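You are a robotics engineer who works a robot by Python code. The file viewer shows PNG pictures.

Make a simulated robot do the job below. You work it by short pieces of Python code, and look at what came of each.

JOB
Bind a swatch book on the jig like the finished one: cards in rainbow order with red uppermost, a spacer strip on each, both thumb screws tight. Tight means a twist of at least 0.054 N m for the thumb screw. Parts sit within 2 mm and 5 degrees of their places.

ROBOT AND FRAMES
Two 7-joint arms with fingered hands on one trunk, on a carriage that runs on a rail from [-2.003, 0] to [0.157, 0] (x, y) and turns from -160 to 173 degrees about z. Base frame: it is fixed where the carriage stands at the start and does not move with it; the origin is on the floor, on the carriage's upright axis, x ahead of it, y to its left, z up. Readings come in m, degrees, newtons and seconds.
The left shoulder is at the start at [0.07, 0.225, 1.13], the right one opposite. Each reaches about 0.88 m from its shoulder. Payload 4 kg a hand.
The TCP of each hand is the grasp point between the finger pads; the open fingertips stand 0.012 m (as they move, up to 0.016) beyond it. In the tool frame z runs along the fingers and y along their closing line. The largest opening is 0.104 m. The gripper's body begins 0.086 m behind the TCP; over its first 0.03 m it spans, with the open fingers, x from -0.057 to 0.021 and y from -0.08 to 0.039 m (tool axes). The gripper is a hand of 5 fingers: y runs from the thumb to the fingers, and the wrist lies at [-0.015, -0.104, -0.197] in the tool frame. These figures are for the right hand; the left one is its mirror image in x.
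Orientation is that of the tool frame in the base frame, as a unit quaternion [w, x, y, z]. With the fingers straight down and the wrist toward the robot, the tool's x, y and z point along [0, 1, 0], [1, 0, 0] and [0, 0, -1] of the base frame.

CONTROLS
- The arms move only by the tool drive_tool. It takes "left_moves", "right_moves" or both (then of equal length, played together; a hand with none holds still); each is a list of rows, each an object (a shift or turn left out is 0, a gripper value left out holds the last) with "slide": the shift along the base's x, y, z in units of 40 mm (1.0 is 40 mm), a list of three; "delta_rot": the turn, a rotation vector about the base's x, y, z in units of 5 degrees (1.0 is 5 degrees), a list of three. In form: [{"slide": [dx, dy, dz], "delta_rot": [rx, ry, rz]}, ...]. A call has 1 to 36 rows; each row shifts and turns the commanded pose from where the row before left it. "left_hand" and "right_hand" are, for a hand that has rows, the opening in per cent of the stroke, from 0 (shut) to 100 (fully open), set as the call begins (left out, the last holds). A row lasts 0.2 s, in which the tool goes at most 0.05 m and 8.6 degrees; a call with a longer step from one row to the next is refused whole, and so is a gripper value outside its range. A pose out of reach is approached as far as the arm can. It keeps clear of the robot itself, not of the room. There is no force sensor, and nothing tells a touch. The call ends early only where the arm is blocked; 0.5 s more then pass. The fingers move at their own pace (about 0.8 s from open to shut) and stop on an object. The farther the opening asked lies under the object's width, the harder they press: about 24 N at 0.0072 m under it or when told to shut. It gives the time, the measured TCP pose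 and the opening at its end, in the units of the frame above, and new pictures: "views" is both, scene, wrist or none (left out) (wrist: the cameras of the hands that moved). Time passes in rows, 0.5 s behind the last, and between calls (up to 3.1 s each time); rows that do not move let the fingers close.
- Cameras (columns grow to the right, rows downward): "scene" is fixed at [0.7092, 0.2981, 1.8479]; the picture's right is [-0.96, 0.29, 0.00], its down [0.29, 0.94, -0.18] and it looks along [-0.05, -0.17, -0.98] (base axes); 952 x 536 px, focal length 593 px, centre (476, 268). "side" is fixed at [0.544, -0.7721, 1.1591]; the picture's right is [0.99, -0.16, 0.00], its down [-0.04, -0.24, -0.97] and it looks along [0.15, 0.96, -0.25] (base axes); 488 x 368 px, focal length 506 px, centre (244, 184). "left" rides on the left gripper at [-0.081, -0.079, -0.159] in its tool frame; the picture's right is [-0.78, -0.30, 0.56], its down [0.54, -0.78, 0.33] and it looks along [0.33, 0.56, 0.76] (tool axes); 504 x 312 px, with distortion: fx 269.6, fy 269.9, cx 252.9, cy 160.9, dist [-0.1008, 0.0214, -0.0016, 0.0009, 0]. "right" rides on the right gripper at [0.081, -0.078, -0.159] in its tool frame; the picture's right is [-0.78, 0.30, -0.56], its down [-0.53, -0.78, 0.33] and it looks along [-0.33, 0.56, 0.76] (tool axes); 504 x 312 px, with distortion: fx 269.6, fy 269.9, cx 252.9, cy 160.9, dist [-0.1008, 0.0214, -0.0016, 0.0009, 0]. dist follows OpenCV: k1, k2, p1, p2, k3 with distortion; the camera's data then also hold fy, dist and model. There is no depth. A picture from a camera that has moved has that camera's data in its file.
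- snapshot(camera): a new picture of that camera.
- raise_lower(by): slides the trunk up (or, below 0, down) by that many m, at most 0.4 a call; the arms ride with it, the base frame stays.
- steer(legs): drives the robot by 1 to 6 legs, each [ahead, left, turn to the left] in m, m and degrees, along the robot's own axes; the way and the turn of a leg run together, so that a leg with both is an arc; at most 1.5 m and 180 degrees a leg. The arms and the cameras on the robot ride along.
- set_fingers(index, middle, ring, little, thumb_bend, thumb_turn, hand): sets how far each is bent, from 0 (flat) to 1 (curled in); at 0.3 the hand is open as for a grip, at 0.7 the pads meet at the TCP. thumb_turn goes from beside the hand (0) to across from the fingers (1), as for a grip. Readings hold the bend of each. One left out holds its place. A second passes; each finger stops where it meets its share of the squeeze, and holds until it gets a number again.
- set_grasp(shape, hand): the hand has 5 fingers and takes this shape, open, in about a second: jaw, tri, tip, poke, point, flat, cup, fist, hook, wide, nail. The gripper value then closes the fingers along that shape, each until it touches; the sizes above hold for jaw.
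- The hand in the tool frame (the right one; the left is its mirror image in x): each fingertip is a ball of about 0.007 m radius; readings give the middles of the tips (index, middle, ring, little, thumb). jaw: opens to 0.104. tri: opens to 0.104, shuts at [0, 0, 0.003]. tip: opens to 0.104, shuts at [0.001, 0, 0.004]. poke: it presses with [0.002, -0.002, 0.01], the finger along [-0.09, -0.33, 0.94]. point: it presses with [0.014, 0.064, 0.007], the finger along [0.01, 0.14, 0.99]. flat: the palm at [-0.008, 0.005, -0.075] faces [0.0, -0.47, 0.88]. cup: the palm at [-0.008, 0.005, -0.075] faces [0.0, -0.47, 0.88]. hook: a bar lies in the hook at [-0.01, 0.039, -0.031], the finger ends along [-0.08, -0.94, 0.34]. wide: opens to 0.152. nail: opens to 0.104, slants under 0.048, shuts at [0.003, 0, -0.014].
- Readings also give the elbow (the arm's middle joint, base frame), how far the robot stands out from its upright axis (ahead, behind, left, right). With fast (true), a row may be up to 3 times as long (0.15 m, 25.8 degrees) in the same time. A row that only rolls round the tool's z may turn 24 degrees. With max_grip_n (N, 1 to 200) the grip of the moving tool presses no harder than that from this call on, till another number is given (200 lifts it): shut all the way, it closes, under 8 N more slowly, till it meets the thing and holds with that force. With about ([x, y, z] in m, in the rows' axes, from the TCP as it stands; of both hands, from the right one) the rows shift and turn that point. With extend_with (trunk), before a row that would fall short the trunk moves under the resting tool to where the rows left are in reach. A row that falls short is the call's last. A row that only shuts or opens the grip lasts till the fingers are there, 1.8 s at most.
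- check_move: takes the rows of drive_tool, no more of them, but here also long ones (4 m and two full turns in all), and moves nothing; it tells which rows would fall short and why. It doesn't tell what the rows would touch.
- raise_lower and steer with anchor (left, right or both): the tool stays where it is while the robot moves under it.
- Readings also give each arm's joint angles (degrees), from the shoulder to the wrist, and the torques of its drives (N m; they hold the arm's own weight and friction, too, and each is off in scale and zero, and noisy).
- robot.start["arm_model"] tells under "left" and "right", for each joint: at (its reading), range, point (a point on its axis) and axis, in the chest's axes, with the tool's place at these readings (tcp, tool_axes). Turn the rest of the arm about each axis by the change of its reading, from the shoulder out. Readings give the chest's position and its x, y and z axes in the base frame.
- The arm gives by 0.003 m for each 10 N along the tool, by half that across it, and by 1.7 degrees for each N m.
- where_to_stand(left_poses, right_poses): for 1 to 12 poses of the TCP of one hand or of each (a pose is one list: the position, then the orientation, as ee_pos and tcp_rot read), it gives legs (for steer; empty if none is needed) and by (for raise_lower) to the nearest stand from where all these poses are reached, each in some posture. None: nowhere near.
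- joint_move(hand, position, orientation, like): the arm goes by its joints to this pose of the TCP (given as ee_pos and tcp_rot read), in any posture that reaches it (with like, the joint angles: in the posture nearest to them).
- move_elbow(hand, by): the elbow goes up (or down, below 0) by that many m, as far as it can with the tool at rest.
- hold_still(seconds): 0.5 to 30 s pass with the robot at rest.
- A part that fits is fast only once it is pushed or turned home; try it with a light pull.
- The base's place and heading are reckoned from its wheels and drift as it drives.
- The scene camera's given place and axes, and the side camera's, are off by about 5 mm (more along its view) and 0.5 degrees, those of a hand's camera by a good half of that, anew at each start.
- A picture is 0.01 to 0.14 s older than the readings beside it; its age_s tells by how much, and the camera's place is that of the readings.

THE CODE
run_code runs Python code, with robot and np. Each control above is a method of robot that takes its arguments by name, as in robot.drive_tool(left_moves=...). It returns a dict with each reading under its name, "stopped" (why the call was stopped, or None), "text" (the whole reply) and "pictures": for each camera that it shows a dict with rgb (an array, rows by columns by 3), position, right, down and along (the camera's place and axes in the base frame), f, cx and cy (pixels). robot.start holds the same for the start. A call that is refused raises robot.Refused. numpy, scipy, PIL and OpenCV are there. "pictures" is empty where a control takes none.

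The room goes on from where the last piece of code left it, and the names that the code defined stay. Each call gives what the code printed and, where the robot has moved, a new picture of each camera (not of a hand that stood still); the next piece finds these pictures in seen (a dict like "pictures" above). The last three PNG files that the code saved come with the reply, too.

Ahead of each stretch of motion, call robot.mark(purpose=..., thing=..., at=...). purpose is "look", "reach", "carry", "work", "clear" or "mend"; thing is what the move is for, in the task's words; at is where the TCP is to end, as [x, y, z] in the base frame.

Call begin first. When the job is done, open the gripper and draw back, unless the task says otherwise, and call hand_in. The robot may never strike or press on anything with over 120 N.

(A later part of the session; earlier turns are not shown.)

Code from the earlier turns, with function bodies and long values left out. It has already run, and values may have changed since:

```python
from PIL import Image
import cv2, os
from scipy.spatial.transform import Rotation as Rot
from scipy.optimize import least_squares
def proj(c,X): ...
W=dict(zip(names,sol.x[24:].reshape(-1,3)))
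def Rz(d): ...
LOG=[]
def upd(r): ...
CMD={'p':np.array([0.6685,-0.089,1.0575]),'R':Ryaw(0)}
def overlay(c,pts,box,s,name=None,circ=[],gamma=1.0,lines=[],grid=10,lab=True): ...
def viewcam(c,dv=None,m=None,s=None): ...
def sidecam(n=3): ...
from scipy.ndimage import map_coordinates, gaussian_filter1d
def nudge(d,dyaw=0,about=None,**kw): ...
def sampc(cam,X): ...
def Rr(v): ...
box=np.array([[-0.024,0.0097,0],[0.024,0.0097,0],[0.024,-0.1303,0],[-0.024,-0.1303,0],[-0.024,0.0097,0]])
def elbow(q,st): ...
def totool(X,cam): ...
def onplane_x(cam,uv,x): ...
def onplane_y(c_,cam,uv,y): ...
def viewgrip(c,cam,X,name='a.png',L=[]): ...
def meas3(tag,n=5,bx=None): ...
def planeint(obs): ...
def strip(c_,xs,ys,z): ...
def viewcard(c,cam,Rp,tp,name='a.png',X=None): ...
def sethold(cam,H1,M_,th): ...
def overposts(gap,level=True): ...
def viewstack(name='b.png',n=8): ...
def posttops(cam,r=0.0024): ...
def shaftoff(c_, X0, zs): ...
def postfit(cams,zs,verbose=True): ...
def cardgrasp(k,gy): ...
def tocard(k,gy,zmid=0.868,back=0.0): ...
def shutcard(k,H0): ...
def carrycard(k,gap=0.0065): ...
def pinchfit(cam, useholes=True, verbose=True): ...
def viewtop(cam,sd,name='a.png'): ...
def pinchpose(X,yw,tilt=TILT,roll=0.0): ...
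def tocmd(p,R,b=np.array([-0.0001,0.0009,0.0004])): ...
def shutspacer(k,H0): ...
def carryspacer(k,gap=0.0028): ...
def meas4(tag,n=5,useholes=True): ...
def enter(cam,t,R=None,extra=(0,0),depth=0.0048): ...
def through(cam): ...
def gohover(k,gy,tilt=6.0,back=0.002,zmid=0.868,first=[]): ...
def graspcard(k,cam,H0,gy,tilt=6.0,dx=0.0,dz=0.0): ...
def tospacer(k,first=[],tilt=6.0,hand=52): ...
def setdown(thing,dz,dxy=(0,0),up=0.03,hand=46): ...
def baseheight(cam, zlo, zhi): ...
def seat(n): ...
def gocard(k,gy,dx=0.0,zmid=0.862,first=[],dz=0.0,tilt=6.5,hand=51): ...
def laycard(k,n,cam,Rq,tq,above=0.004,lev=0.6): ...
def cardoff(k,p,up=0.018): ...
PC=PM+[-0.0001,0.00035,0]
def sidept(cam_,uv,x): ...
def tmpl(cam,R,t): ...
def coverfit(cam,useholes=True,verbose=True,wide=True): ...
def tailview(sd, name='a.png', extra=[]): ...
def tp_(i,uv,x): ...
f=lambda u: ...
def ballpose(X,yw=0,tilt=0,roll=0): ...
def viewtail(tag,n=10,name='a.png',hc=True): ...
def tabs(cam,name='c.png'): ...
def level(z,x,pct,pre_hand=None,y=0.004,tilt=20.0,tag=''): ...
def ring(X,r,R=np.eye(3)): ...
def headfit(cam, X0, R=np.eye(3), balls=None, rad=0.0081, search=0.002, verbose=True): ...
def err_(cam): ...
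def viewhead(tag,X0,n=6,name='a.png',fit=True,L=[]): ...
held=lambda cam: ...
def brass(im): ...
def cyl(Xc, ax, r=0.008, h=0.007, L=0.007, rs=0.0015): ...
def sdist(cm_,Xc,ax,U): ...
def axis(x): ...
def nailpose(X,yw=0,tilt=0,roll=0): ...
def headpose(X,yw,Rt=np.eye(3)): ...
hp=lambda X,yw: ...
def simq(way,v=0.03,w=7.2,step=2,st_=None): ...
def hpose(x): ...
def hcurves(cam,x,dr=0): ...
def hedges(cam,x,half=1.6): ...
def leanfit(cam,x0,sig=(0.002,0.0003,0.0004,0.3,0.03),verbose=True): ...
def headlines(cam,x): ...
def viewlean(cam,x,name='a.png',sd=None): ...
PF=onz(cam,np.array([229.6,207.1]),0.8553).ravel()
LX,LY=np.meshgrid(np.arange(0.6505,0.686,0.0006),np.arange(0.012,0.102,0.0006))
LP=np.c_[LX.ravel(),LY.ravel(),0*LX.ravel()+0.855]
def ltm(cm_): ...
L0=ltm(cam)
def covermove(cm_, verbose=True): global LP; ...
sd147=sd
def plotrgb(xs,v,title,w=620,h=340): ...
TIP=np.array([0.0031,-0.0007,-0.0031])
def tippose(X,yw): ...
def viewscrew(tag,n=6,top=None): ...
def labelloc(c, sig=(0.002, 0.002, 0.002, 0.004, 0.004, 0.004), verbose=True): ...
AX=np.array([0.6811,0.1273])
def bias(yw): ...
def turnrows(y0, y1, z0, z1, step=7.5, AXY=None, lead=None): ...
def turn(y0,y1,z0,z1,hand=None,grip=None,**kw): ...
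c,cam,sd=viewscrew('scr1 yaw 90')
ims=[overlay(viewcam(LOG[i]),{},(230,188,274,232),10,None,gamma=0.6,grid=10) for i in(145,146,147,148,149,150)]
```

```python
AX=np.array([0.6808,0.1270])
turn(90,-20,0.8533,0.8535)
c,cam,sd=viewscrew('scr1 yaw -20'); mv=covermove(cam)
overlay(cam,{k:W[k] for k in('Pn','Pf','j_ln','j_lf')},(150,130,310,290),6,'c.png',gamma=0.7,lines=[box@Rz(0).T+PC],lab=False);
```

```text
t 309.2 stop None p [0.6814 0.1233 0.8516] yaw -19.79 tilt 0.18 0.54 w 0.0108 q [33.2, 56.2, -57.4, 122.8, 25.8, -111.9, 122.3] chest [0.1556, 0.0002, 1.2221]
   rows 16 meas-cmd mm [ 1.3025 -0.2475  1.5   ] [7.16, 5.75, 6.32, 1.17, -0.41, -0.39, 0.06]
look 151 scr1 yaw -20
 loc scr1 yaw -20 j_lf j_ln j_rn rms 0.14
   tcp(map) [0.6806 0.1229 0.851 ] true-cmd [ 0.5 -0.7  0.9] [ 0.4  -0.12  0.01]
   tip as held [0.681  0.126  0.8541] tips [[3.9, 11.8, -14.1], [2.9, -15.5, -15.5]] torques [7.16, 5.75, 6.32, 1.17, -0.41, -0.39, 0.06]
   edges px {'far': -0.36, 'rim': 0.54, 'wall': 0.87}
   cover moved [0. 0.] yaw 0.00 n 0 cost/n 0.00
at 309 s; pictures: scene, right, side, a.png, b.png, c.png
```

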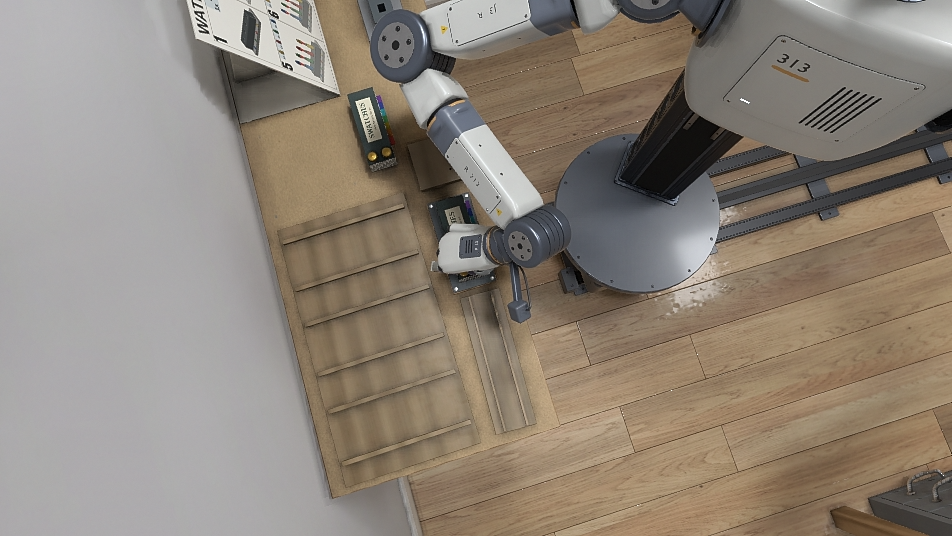

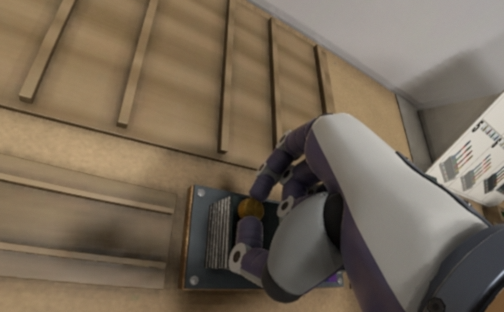

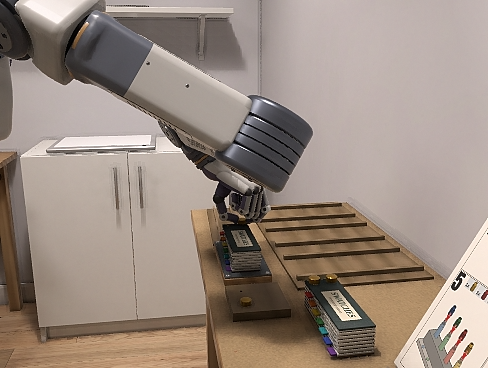

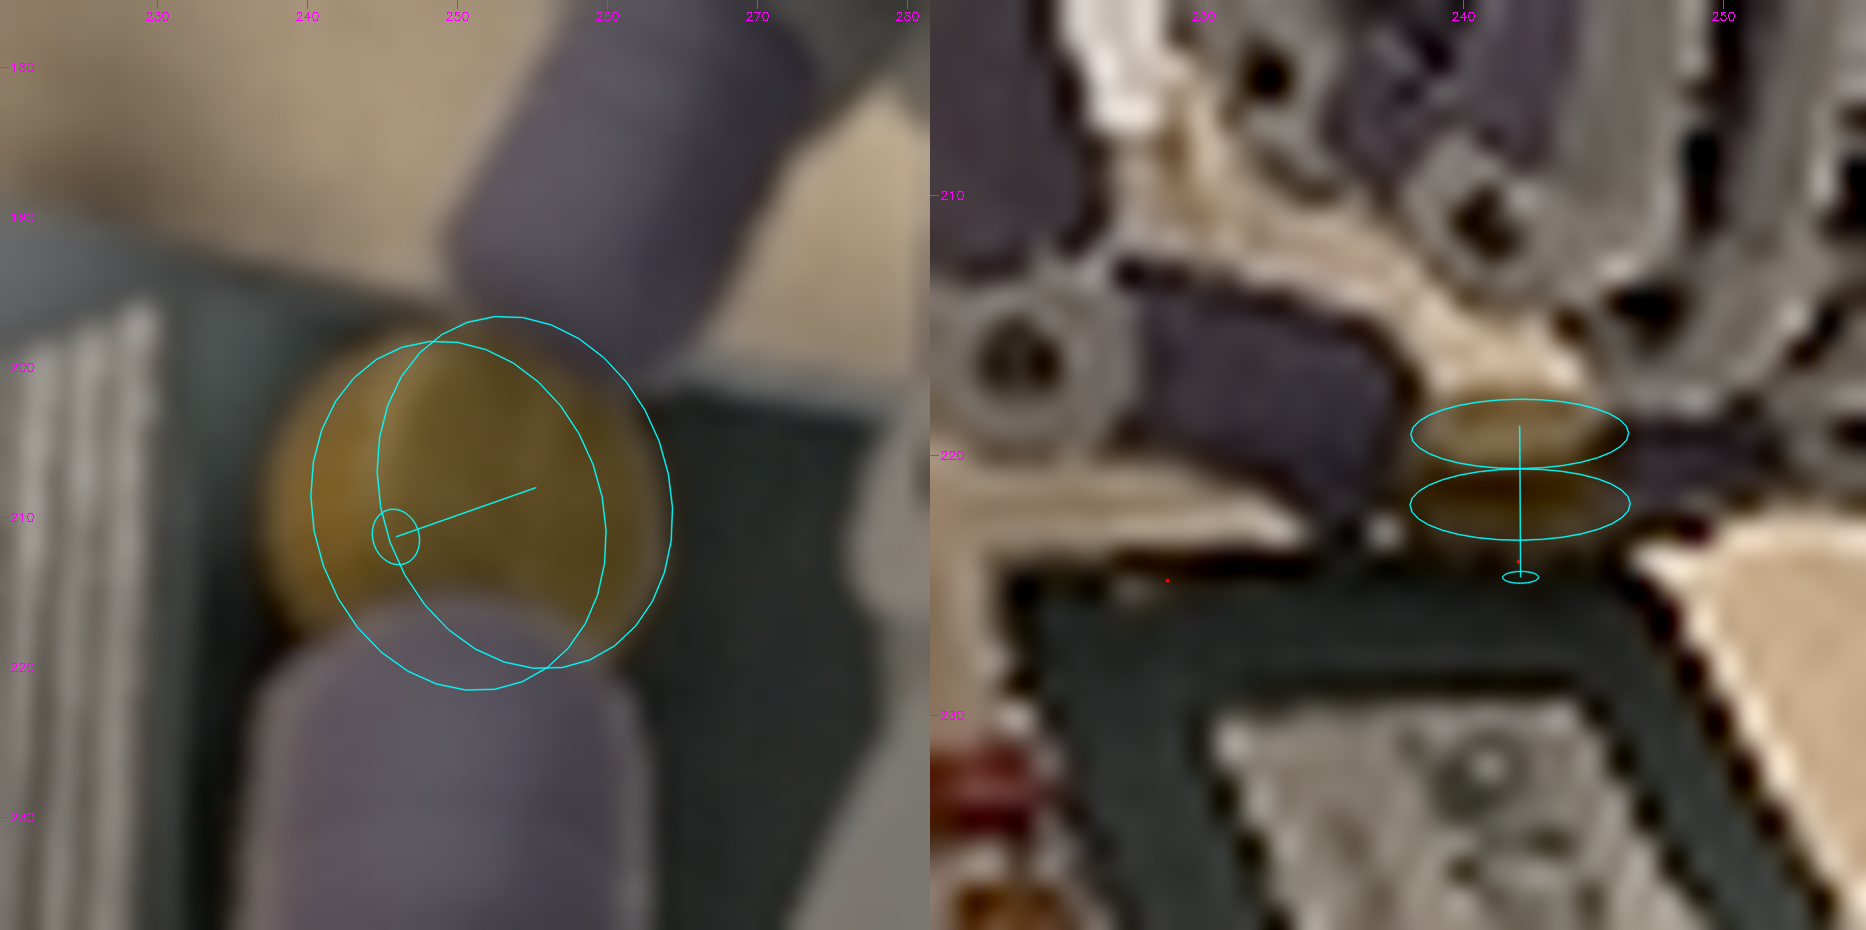

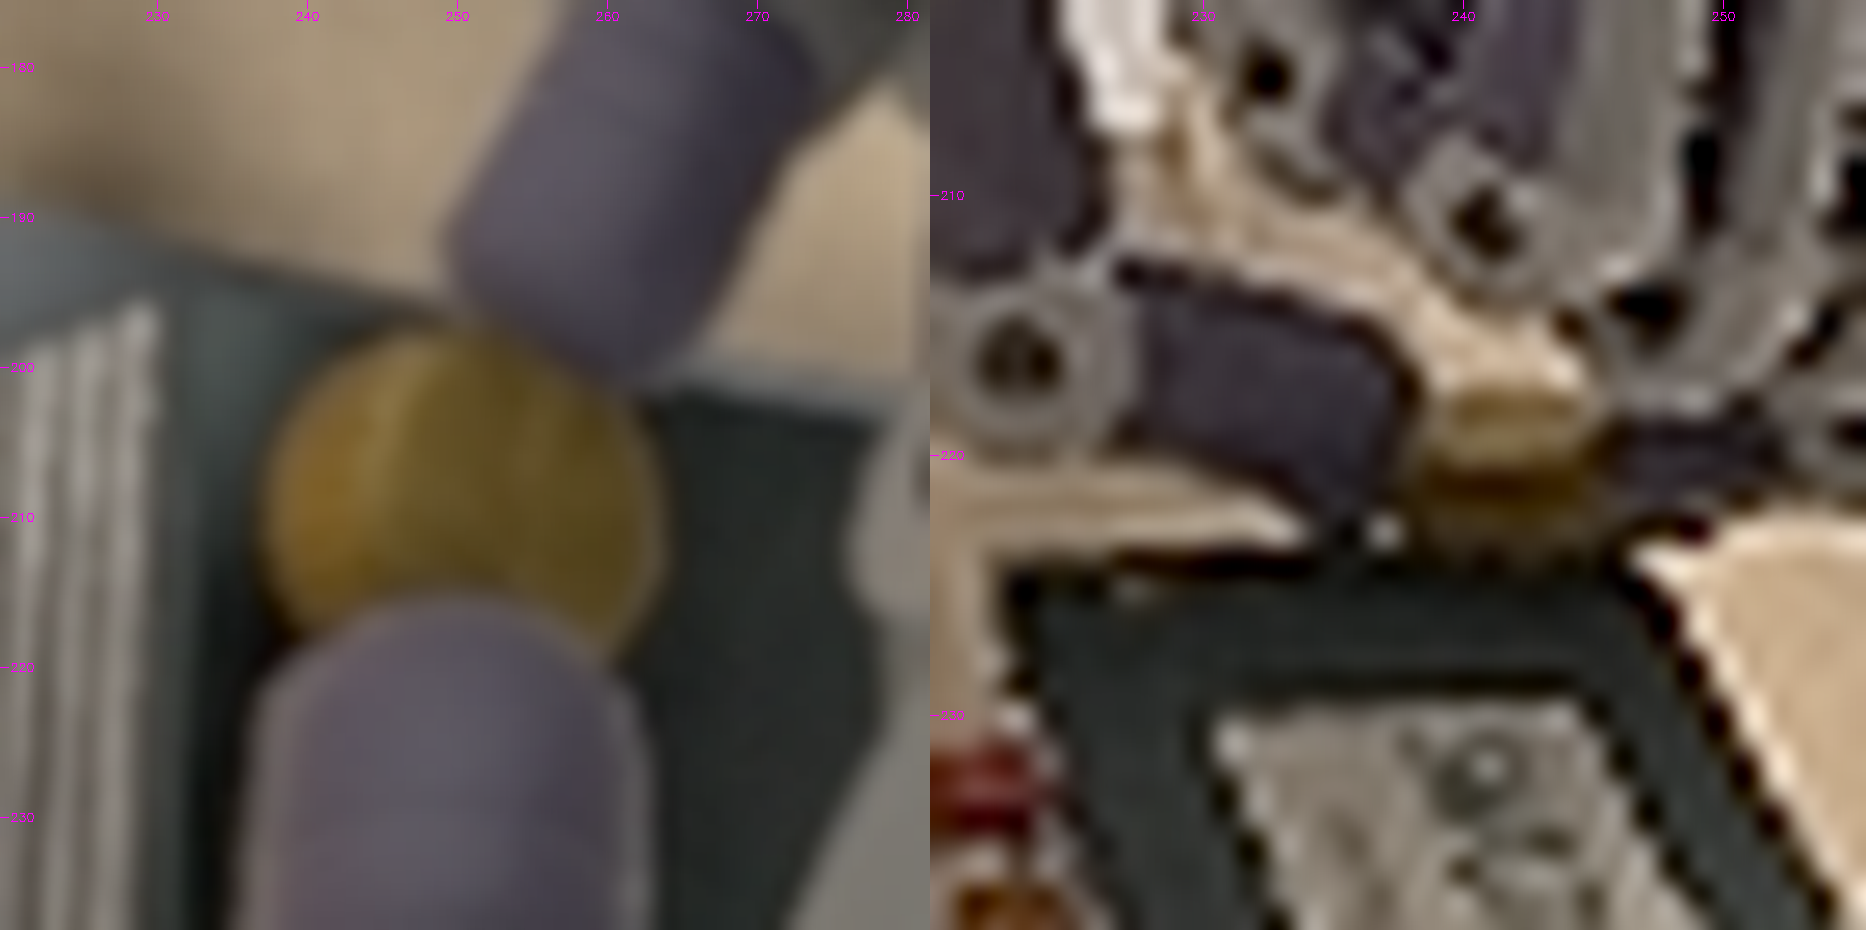

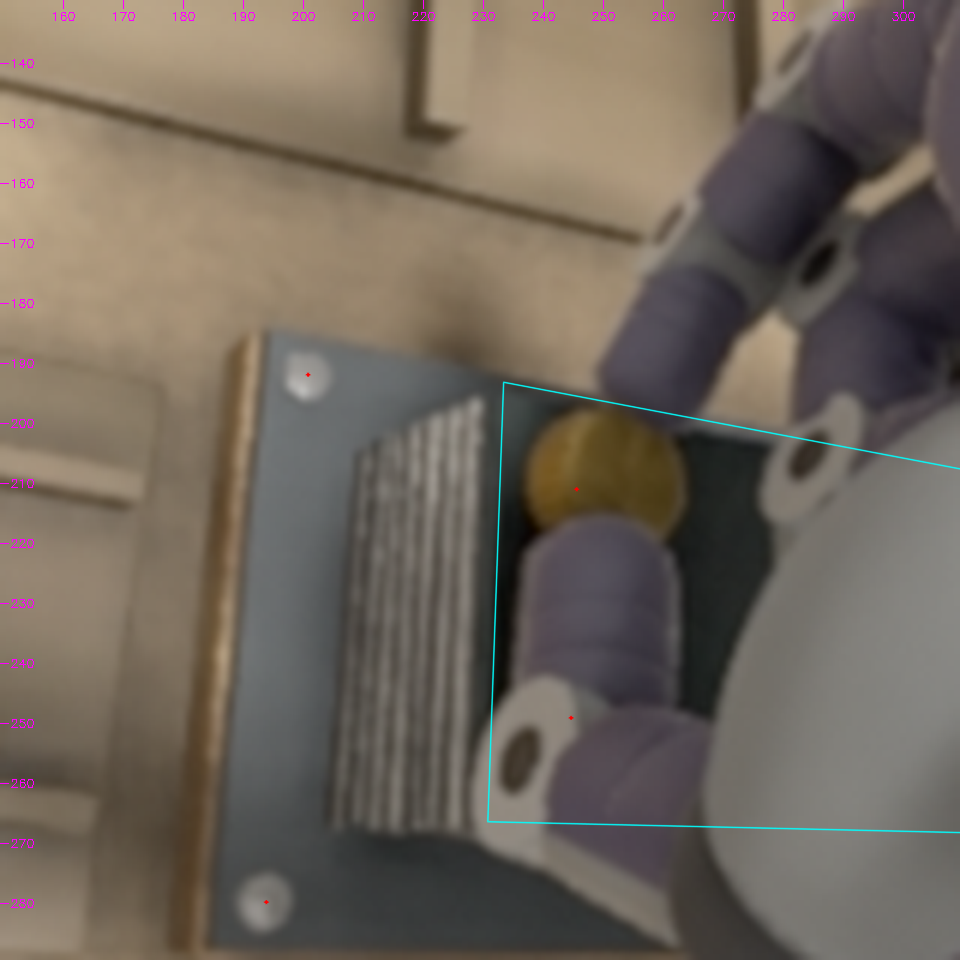

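```python
sd151=sidecam(24)
Image.fromarray(np.hstack([overlay(s_,{},(216,208,268,278),13,None,gamma=0.7) for s_ in(sd147,sd151)])).save('a.png'); tailview(sd151,'b.png')
B=[plotrgb(np.arange(230,271),LOG[i]['rgb'][207:212,230:271].mean(0),str(i)) for i in(146,147,148,149,150,151)]
Image.fromarray(np.vstack([np.hstack(B[:3]),np.hstack(B[3:])])).save('c.png')
```

```text
at 309 s; pictures: a.png, b.png, c.png
```

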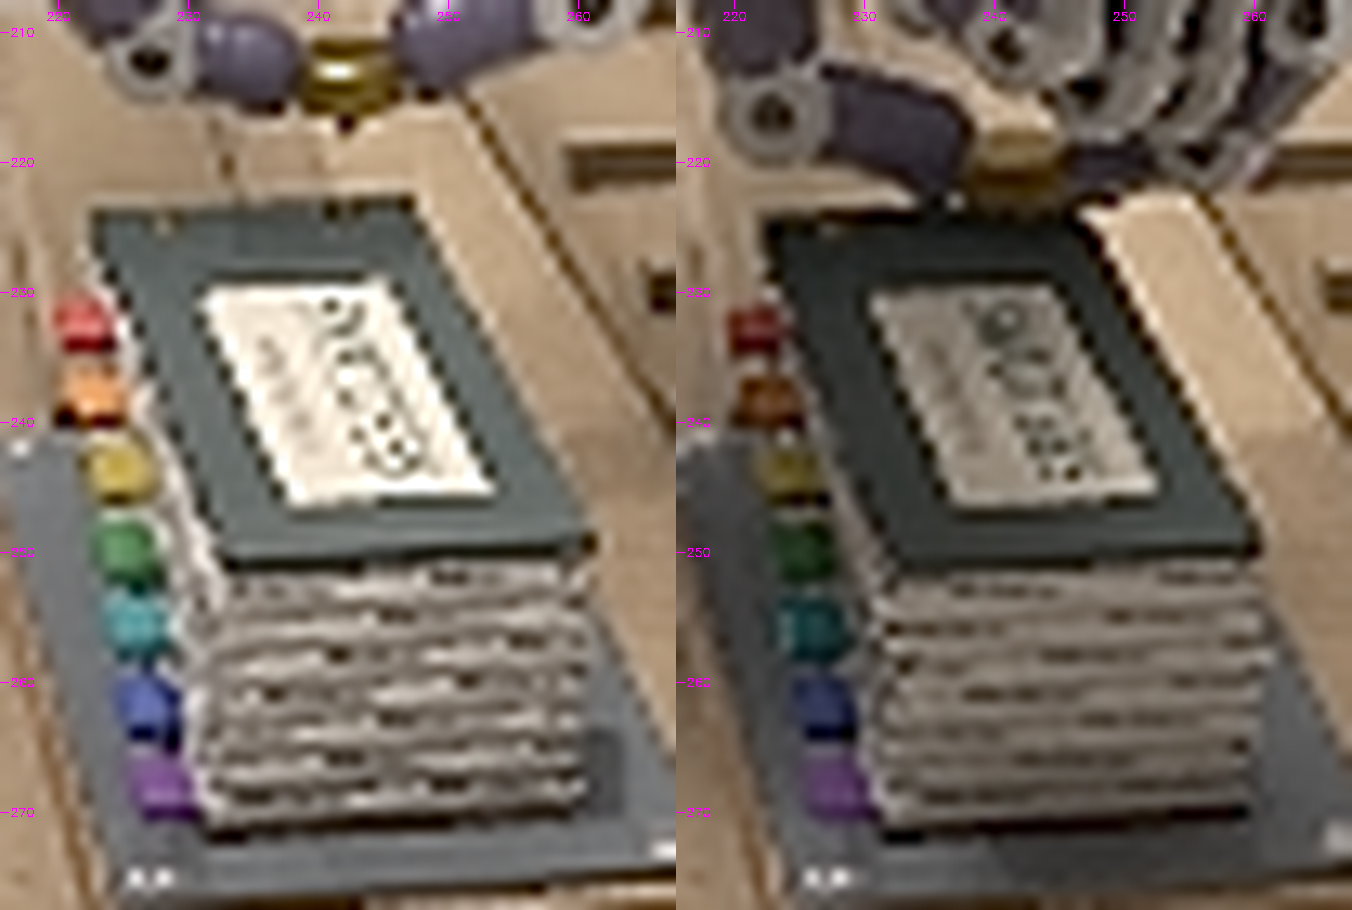

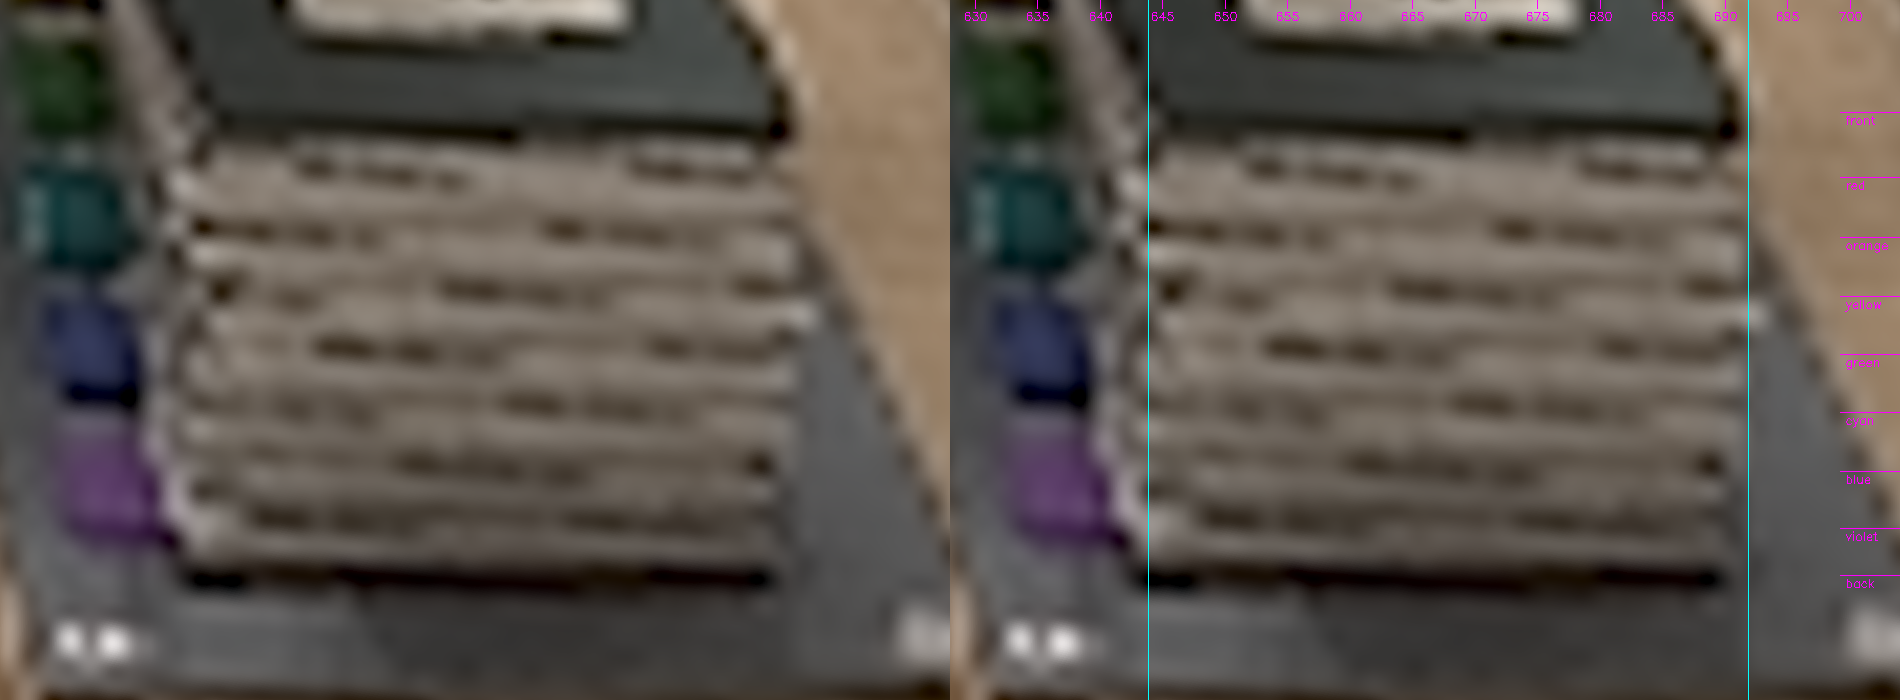

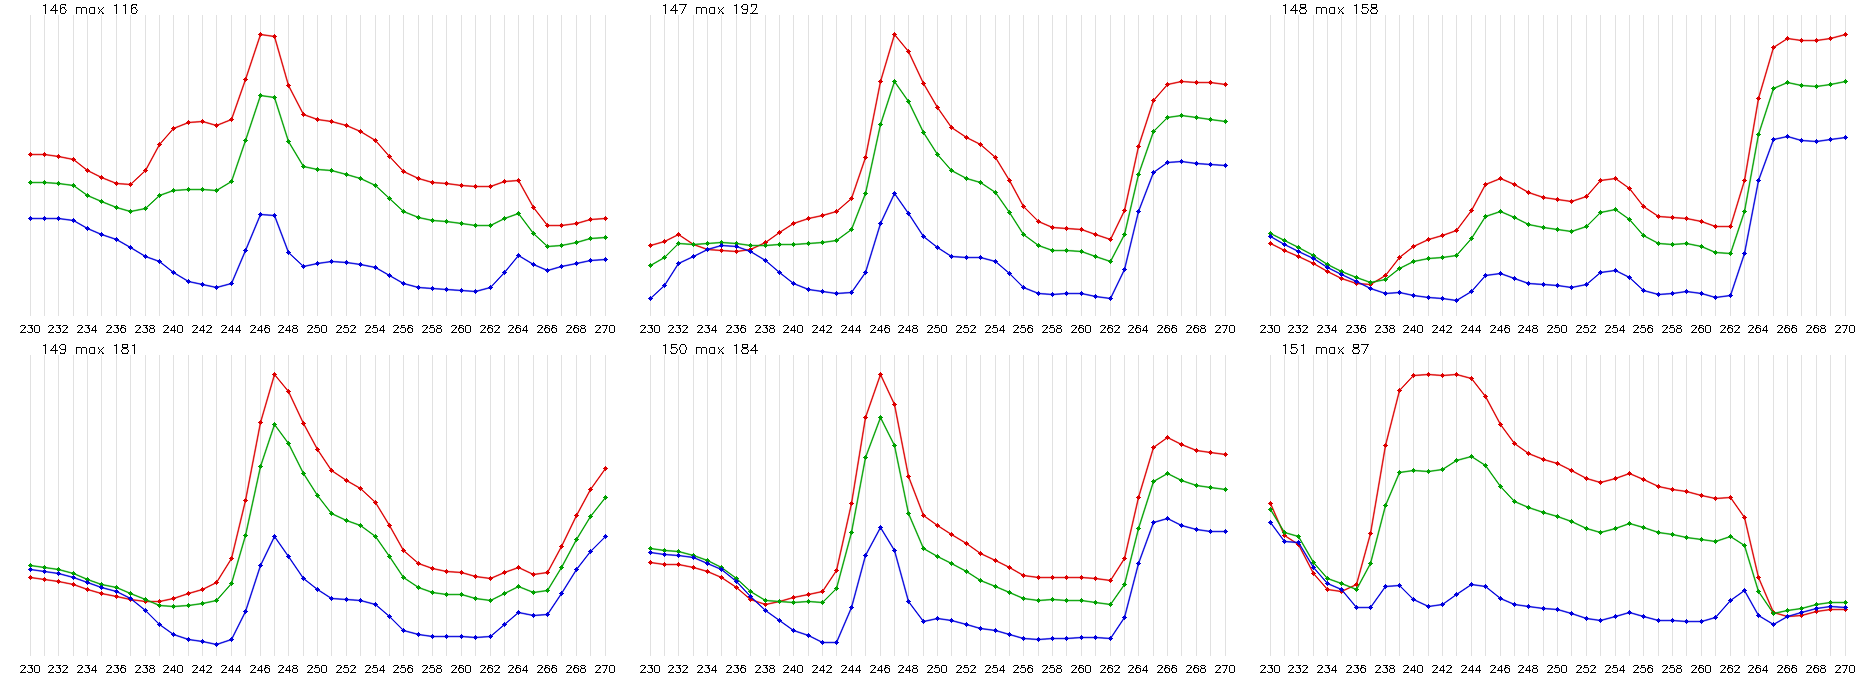

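```python
cam151=cam
nudge([0,0.0003,0.0019],nmin=2)
c,cam,sd=viewscrew('scr1 pull')
def spine(cm_):
    # the plane of the spine ends, rectified: x across, z up
    xs=np.arange(0.640,0.698,0.0001); zs_=np.arange(0.860,0.812,-0.0001); Xg,Zg=np.meshgrid(xs,zs_); uv=proj(cm_,np.c_[Xg.ravel(),np.full(Xg.size,0.1369),Zg.ravel()]).astype(np.float32)
    im=cv2.remap(cm_['rgb'].astype(np.float32),uv[:,0].reshape(Xg.shape),uv[:,1].reshape(Xg.shape),cv2.INTER_CUBIC); return im,zs_
A=[spine(k_) for k_ in(cam151,cam)]; pr=[a[0][:,200:400].mean((1,2)) for a in A]; from scipy.signal import find_peaks
for p_ in pr: i_=find_peaks(gaussian_filter1d(p_,3),prominence=3)[0]; print(np.round(1000*A[0][1][i_],1))
Image.fromarray((255*(np.clip(np.hstack([a[0] for a in A]),0,255)/255)**0.7).astype(np.uint8)).save('c.png')
```

```text
t 309.9 stop None p [0.6814 0.1229 0.8527] yaw -19.54 tilt -0.01 0.41 w 0.0102 q [33.3, 56.2, -57.4, 122.9, 25.9, -112.0, 122.1] chest [0.1559, 0.0002, 1.222]
   rows 2 meas-cmd mm [ 1.3025 -0.9475  0.7   ]
look 152 scr1 pull
 loc scr1 pull j_lf j_ln j_rn rms 0.16
   tcp(map) [0.6804 0.1236 0.8524] true-cmd [ 0.3 -0.3  0.4] [ 0.32 -0.1   0.26]
   tip as held [0.6808 0.1267 0.8555] tips [[4.0, 12.1, -12.7], [2.9, -15.5, -15.5]] torques [7.48, 6.58, 7.62, 2.25, -0.68, -0.53, 0.16]
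   edges px {'far': -0.81, 'rim': 0.93, 'wall': 1.01}
[848.  843.1 838.  833.1 828.1 823.4 817.7]
[847.8 843.  838.  833.1 828.1 823.5 817.9]
at 310 s; pictures: scene, side, a.png, b.png, c.png
```

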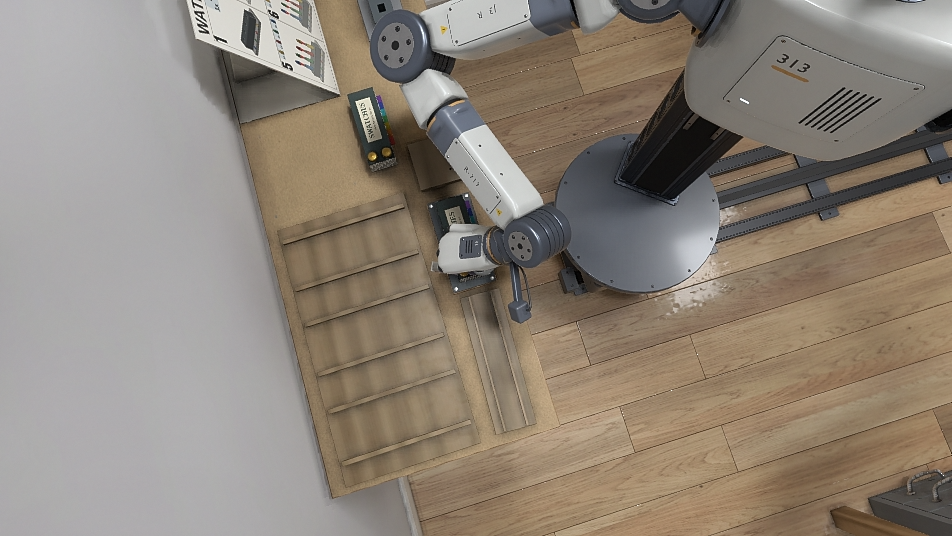

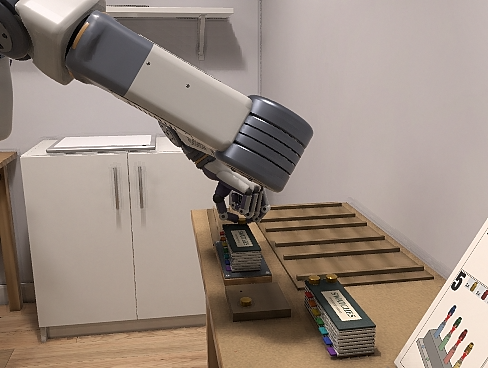

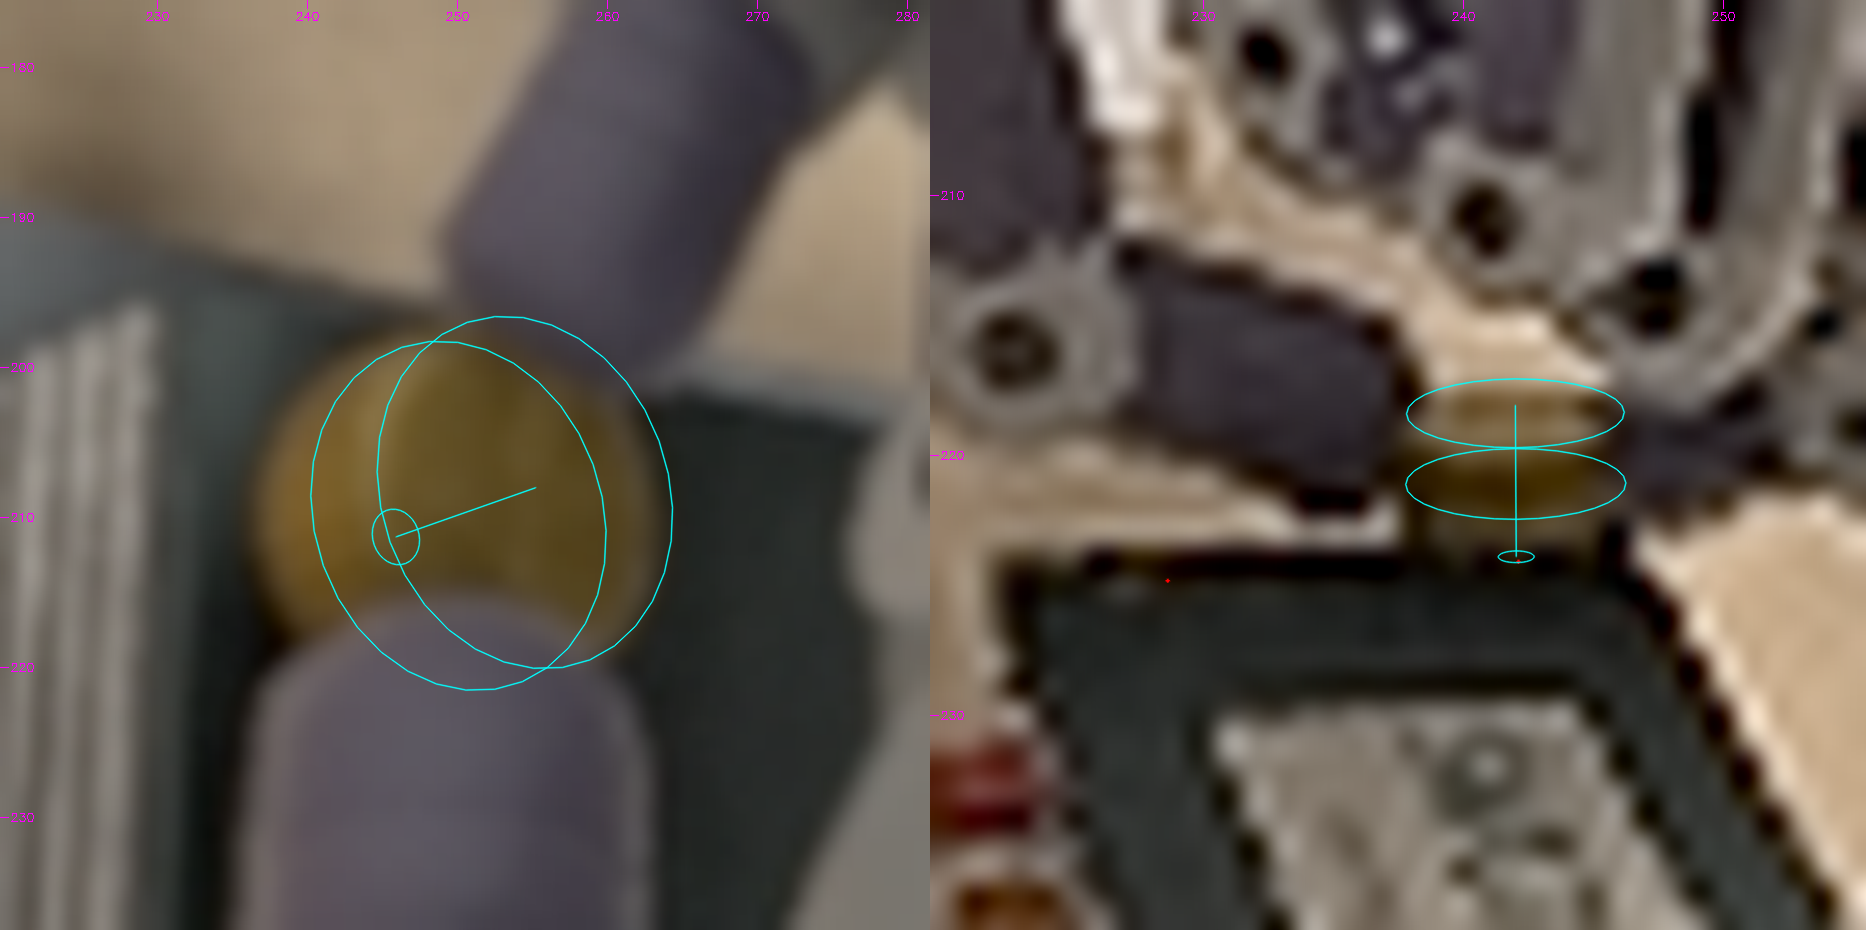

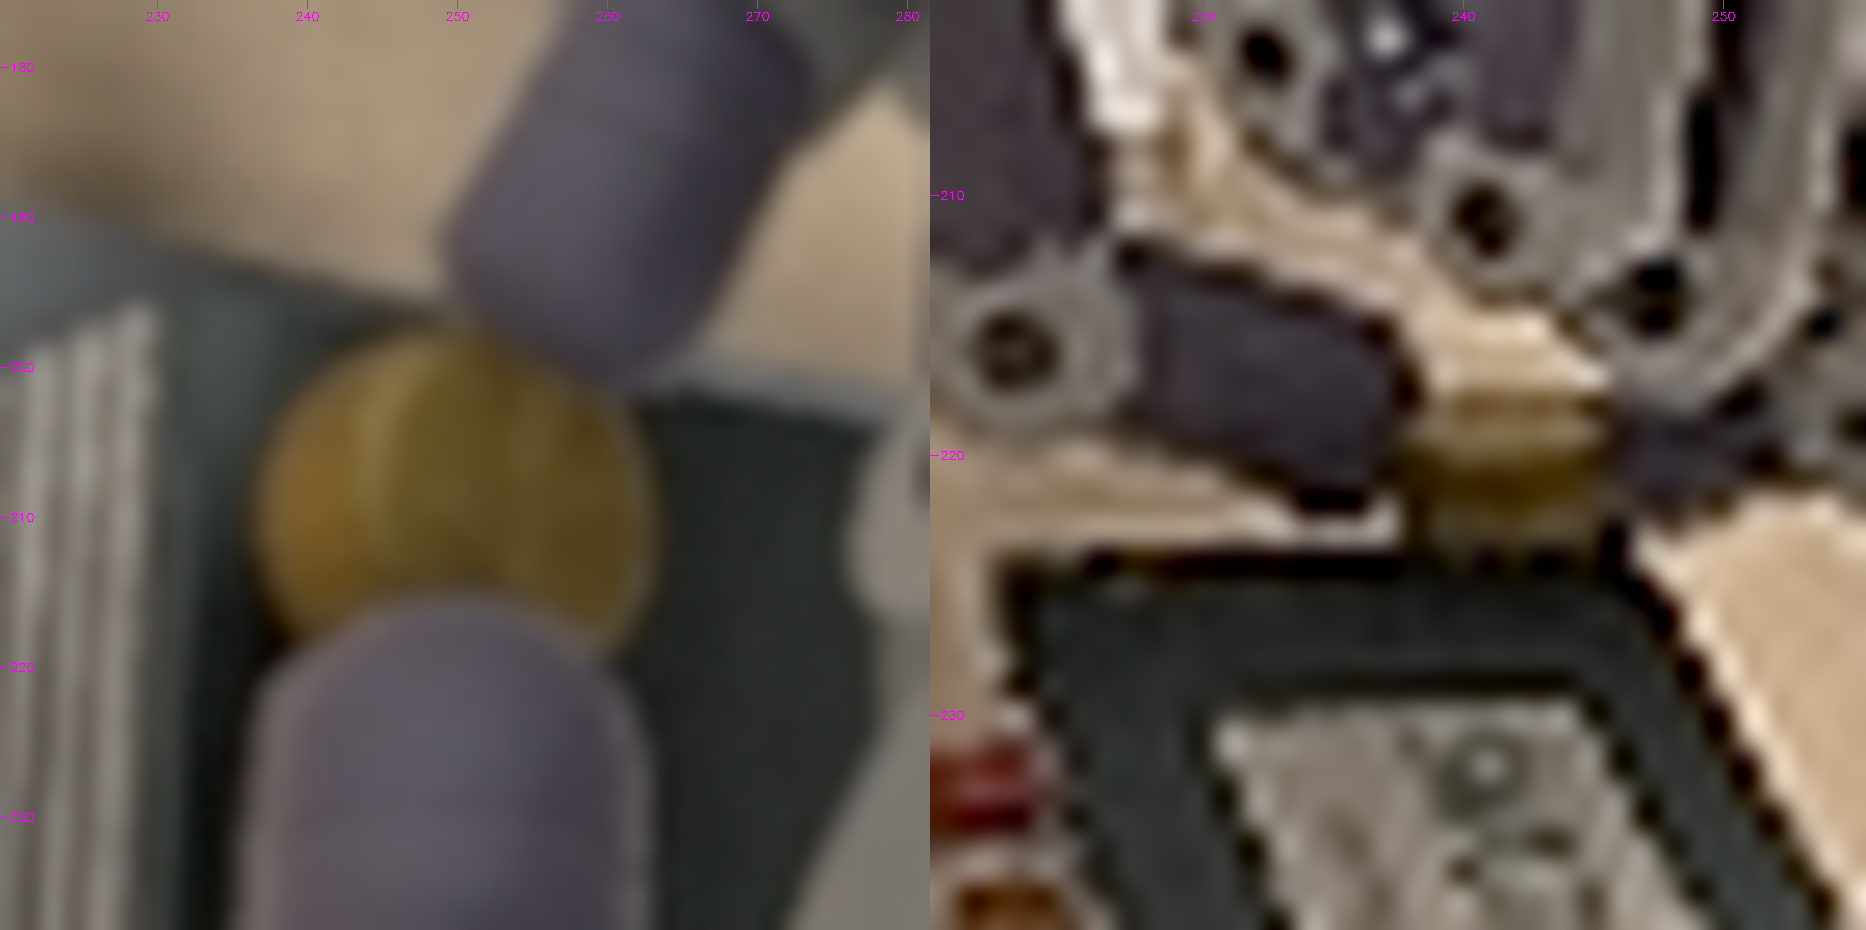

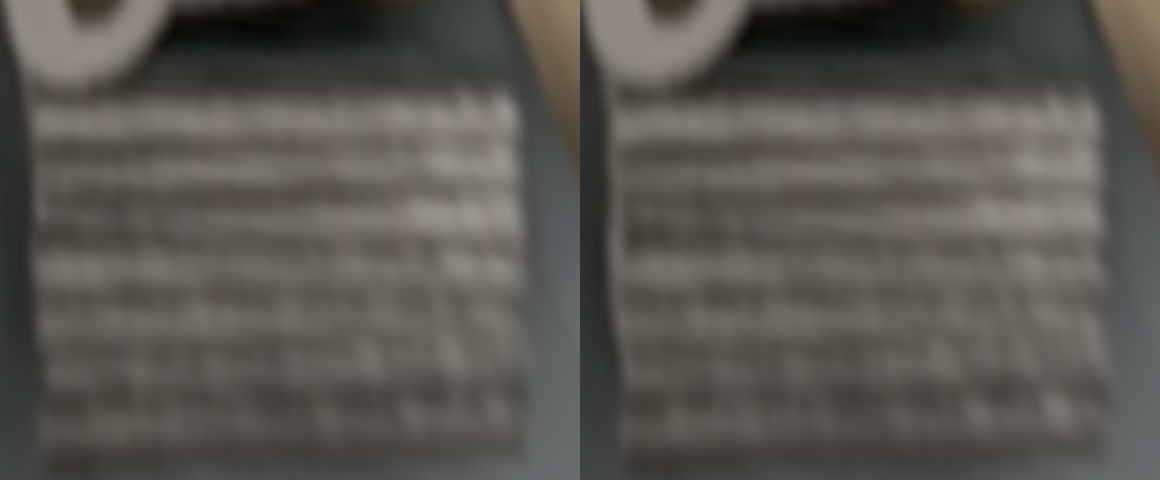

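```python
sd152=sidecam(24)
d_=np.clip(128+2*(sd152['rgb']-sd151['rgb']),0,255)
def nn(im,b,s): return cv2.resize(np.clip(im[b[1]:b[3],b[0]:b[2]],0,255).astype(np.uint8),None,fx=s,fy=s,interpolation=cv2.INTER_NEAREST)
g_=lambda im:255*(np.clip(im,0,255)/255)**0.6
Image.fromarray(np.hstack([nn(x_,(218,208,256,232),16) for x_ in(g_(sd151['rgb']),g_(sd152['rgb']),d_)])).save('a.png')
for s_ in(sd151,sd152): print(np.round(s_['rgb'][215:226,240:245].mean(1)).astype(int).tolist())
for s_ in(sd151,sd152): print(np.round(s_['rgb'][211:226,229:233].mean((1,2))).astype(int).tolist())
```

```text
[[114, 94, 74], [166, 140, 113], [169, 143, 113], [82, 59, 30], [88, 68, 40], [70, 52, 27], [26, 11, 0], [31, 18, 2], [34, 24, 11], [14, 9, 3], [7, 6, 3]]
[[164, 140, 114], [171, 142, 112], [165, 138, 108], [80, 57, 28], [94, 74, 45], [63, 46, 19], [34, 19, 0], [39, 26, 7], [42, 32, 17], [9, 5, 1], [6, 5, 3]]
[99, 109, 60, 21, 29, 28, 28, 29, 23, 18, 47, 104, 107, 4, 9]
[104, 98, 21, 26, 29, 30, 26, 26, 18, 19, 67, 103, 108, 3, 9]
at 310 s; pictures: a.png
```

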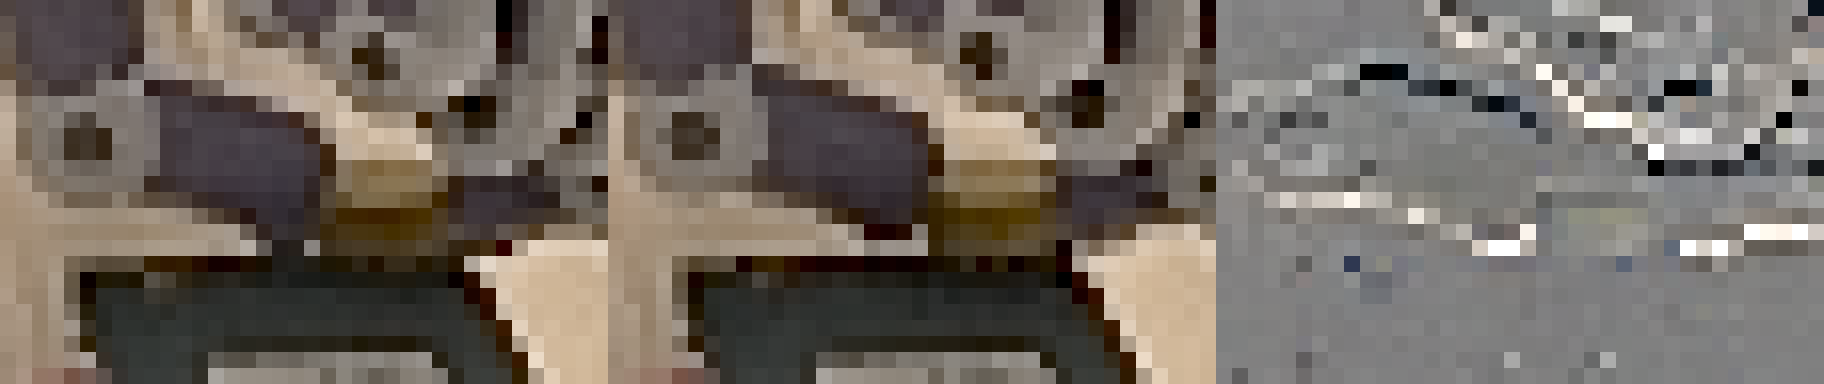

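```python
cam152=cam
nudge([0,0,0.0021],nmin=2)
c,cam,sd=viewscrew('scr1 pull 2'); sd153=sidecam(24)
A=[spine(k_) for k_ in(cam152,cam)]; pr=[a[0][:,200:400].mean((1,2)) for a in A]
for p_ in pr: i_=find_peaks(gaussian_filter1d(p_,3),prominence=3)[0]; print(np.round(1000*A[0][1][i_],1))
d_=np.clip(128+2*(sd153['rgb']-sd152['rgb']),0,255)
Image.fromarray(np.hstack([nn(x_,(218,208,256,245),16) for x_ in(g_(sd152['rgb']),g_(sd153['rgb']),d_)])).save('c.png')
```

```text
t 310.7 stop None p [0.6795 0.1227 0.8566] yaw -19.54 tilt 0.02 0.57 w 0.0099 q [33.4, 56.1, -57.2, 123.2, 26.0, -112.5, 122.1] chest [0.1557, 0.0001, 1.2221]
   rows 2 meas-cmd mm [-0.5975 -1.1475  2.5   ]
look 153 scr1 pull 2
 loc scr1 pull 2 j_lf j_ln j_rn rms 0.15
   tcp(map) [0.6796 0.1237 0.8548] true-cmd [-0.5 -0.1  0.7] [ 0.43 -0.15  0.22]
   tip as held [0.6799 0.1268 0.858 ] tips [[3.8, 11.9, -13.0], [2.9, -15.5, -15.5]] torques [9.09, 6.56, 7.33, 2.14, -0.66, -0.36, 0.12]
   edges px {'far': -2.29, 'rim': 1.24, 'wall': 0.88}
[847.8 843.  838.  833.1 828.1 823.5 817.9]
[847.7 842.9 838.3 833.8 828.7 824.2 818.5]
at 311 s; pictures: scene, side, a.png, b.png, c.png
```

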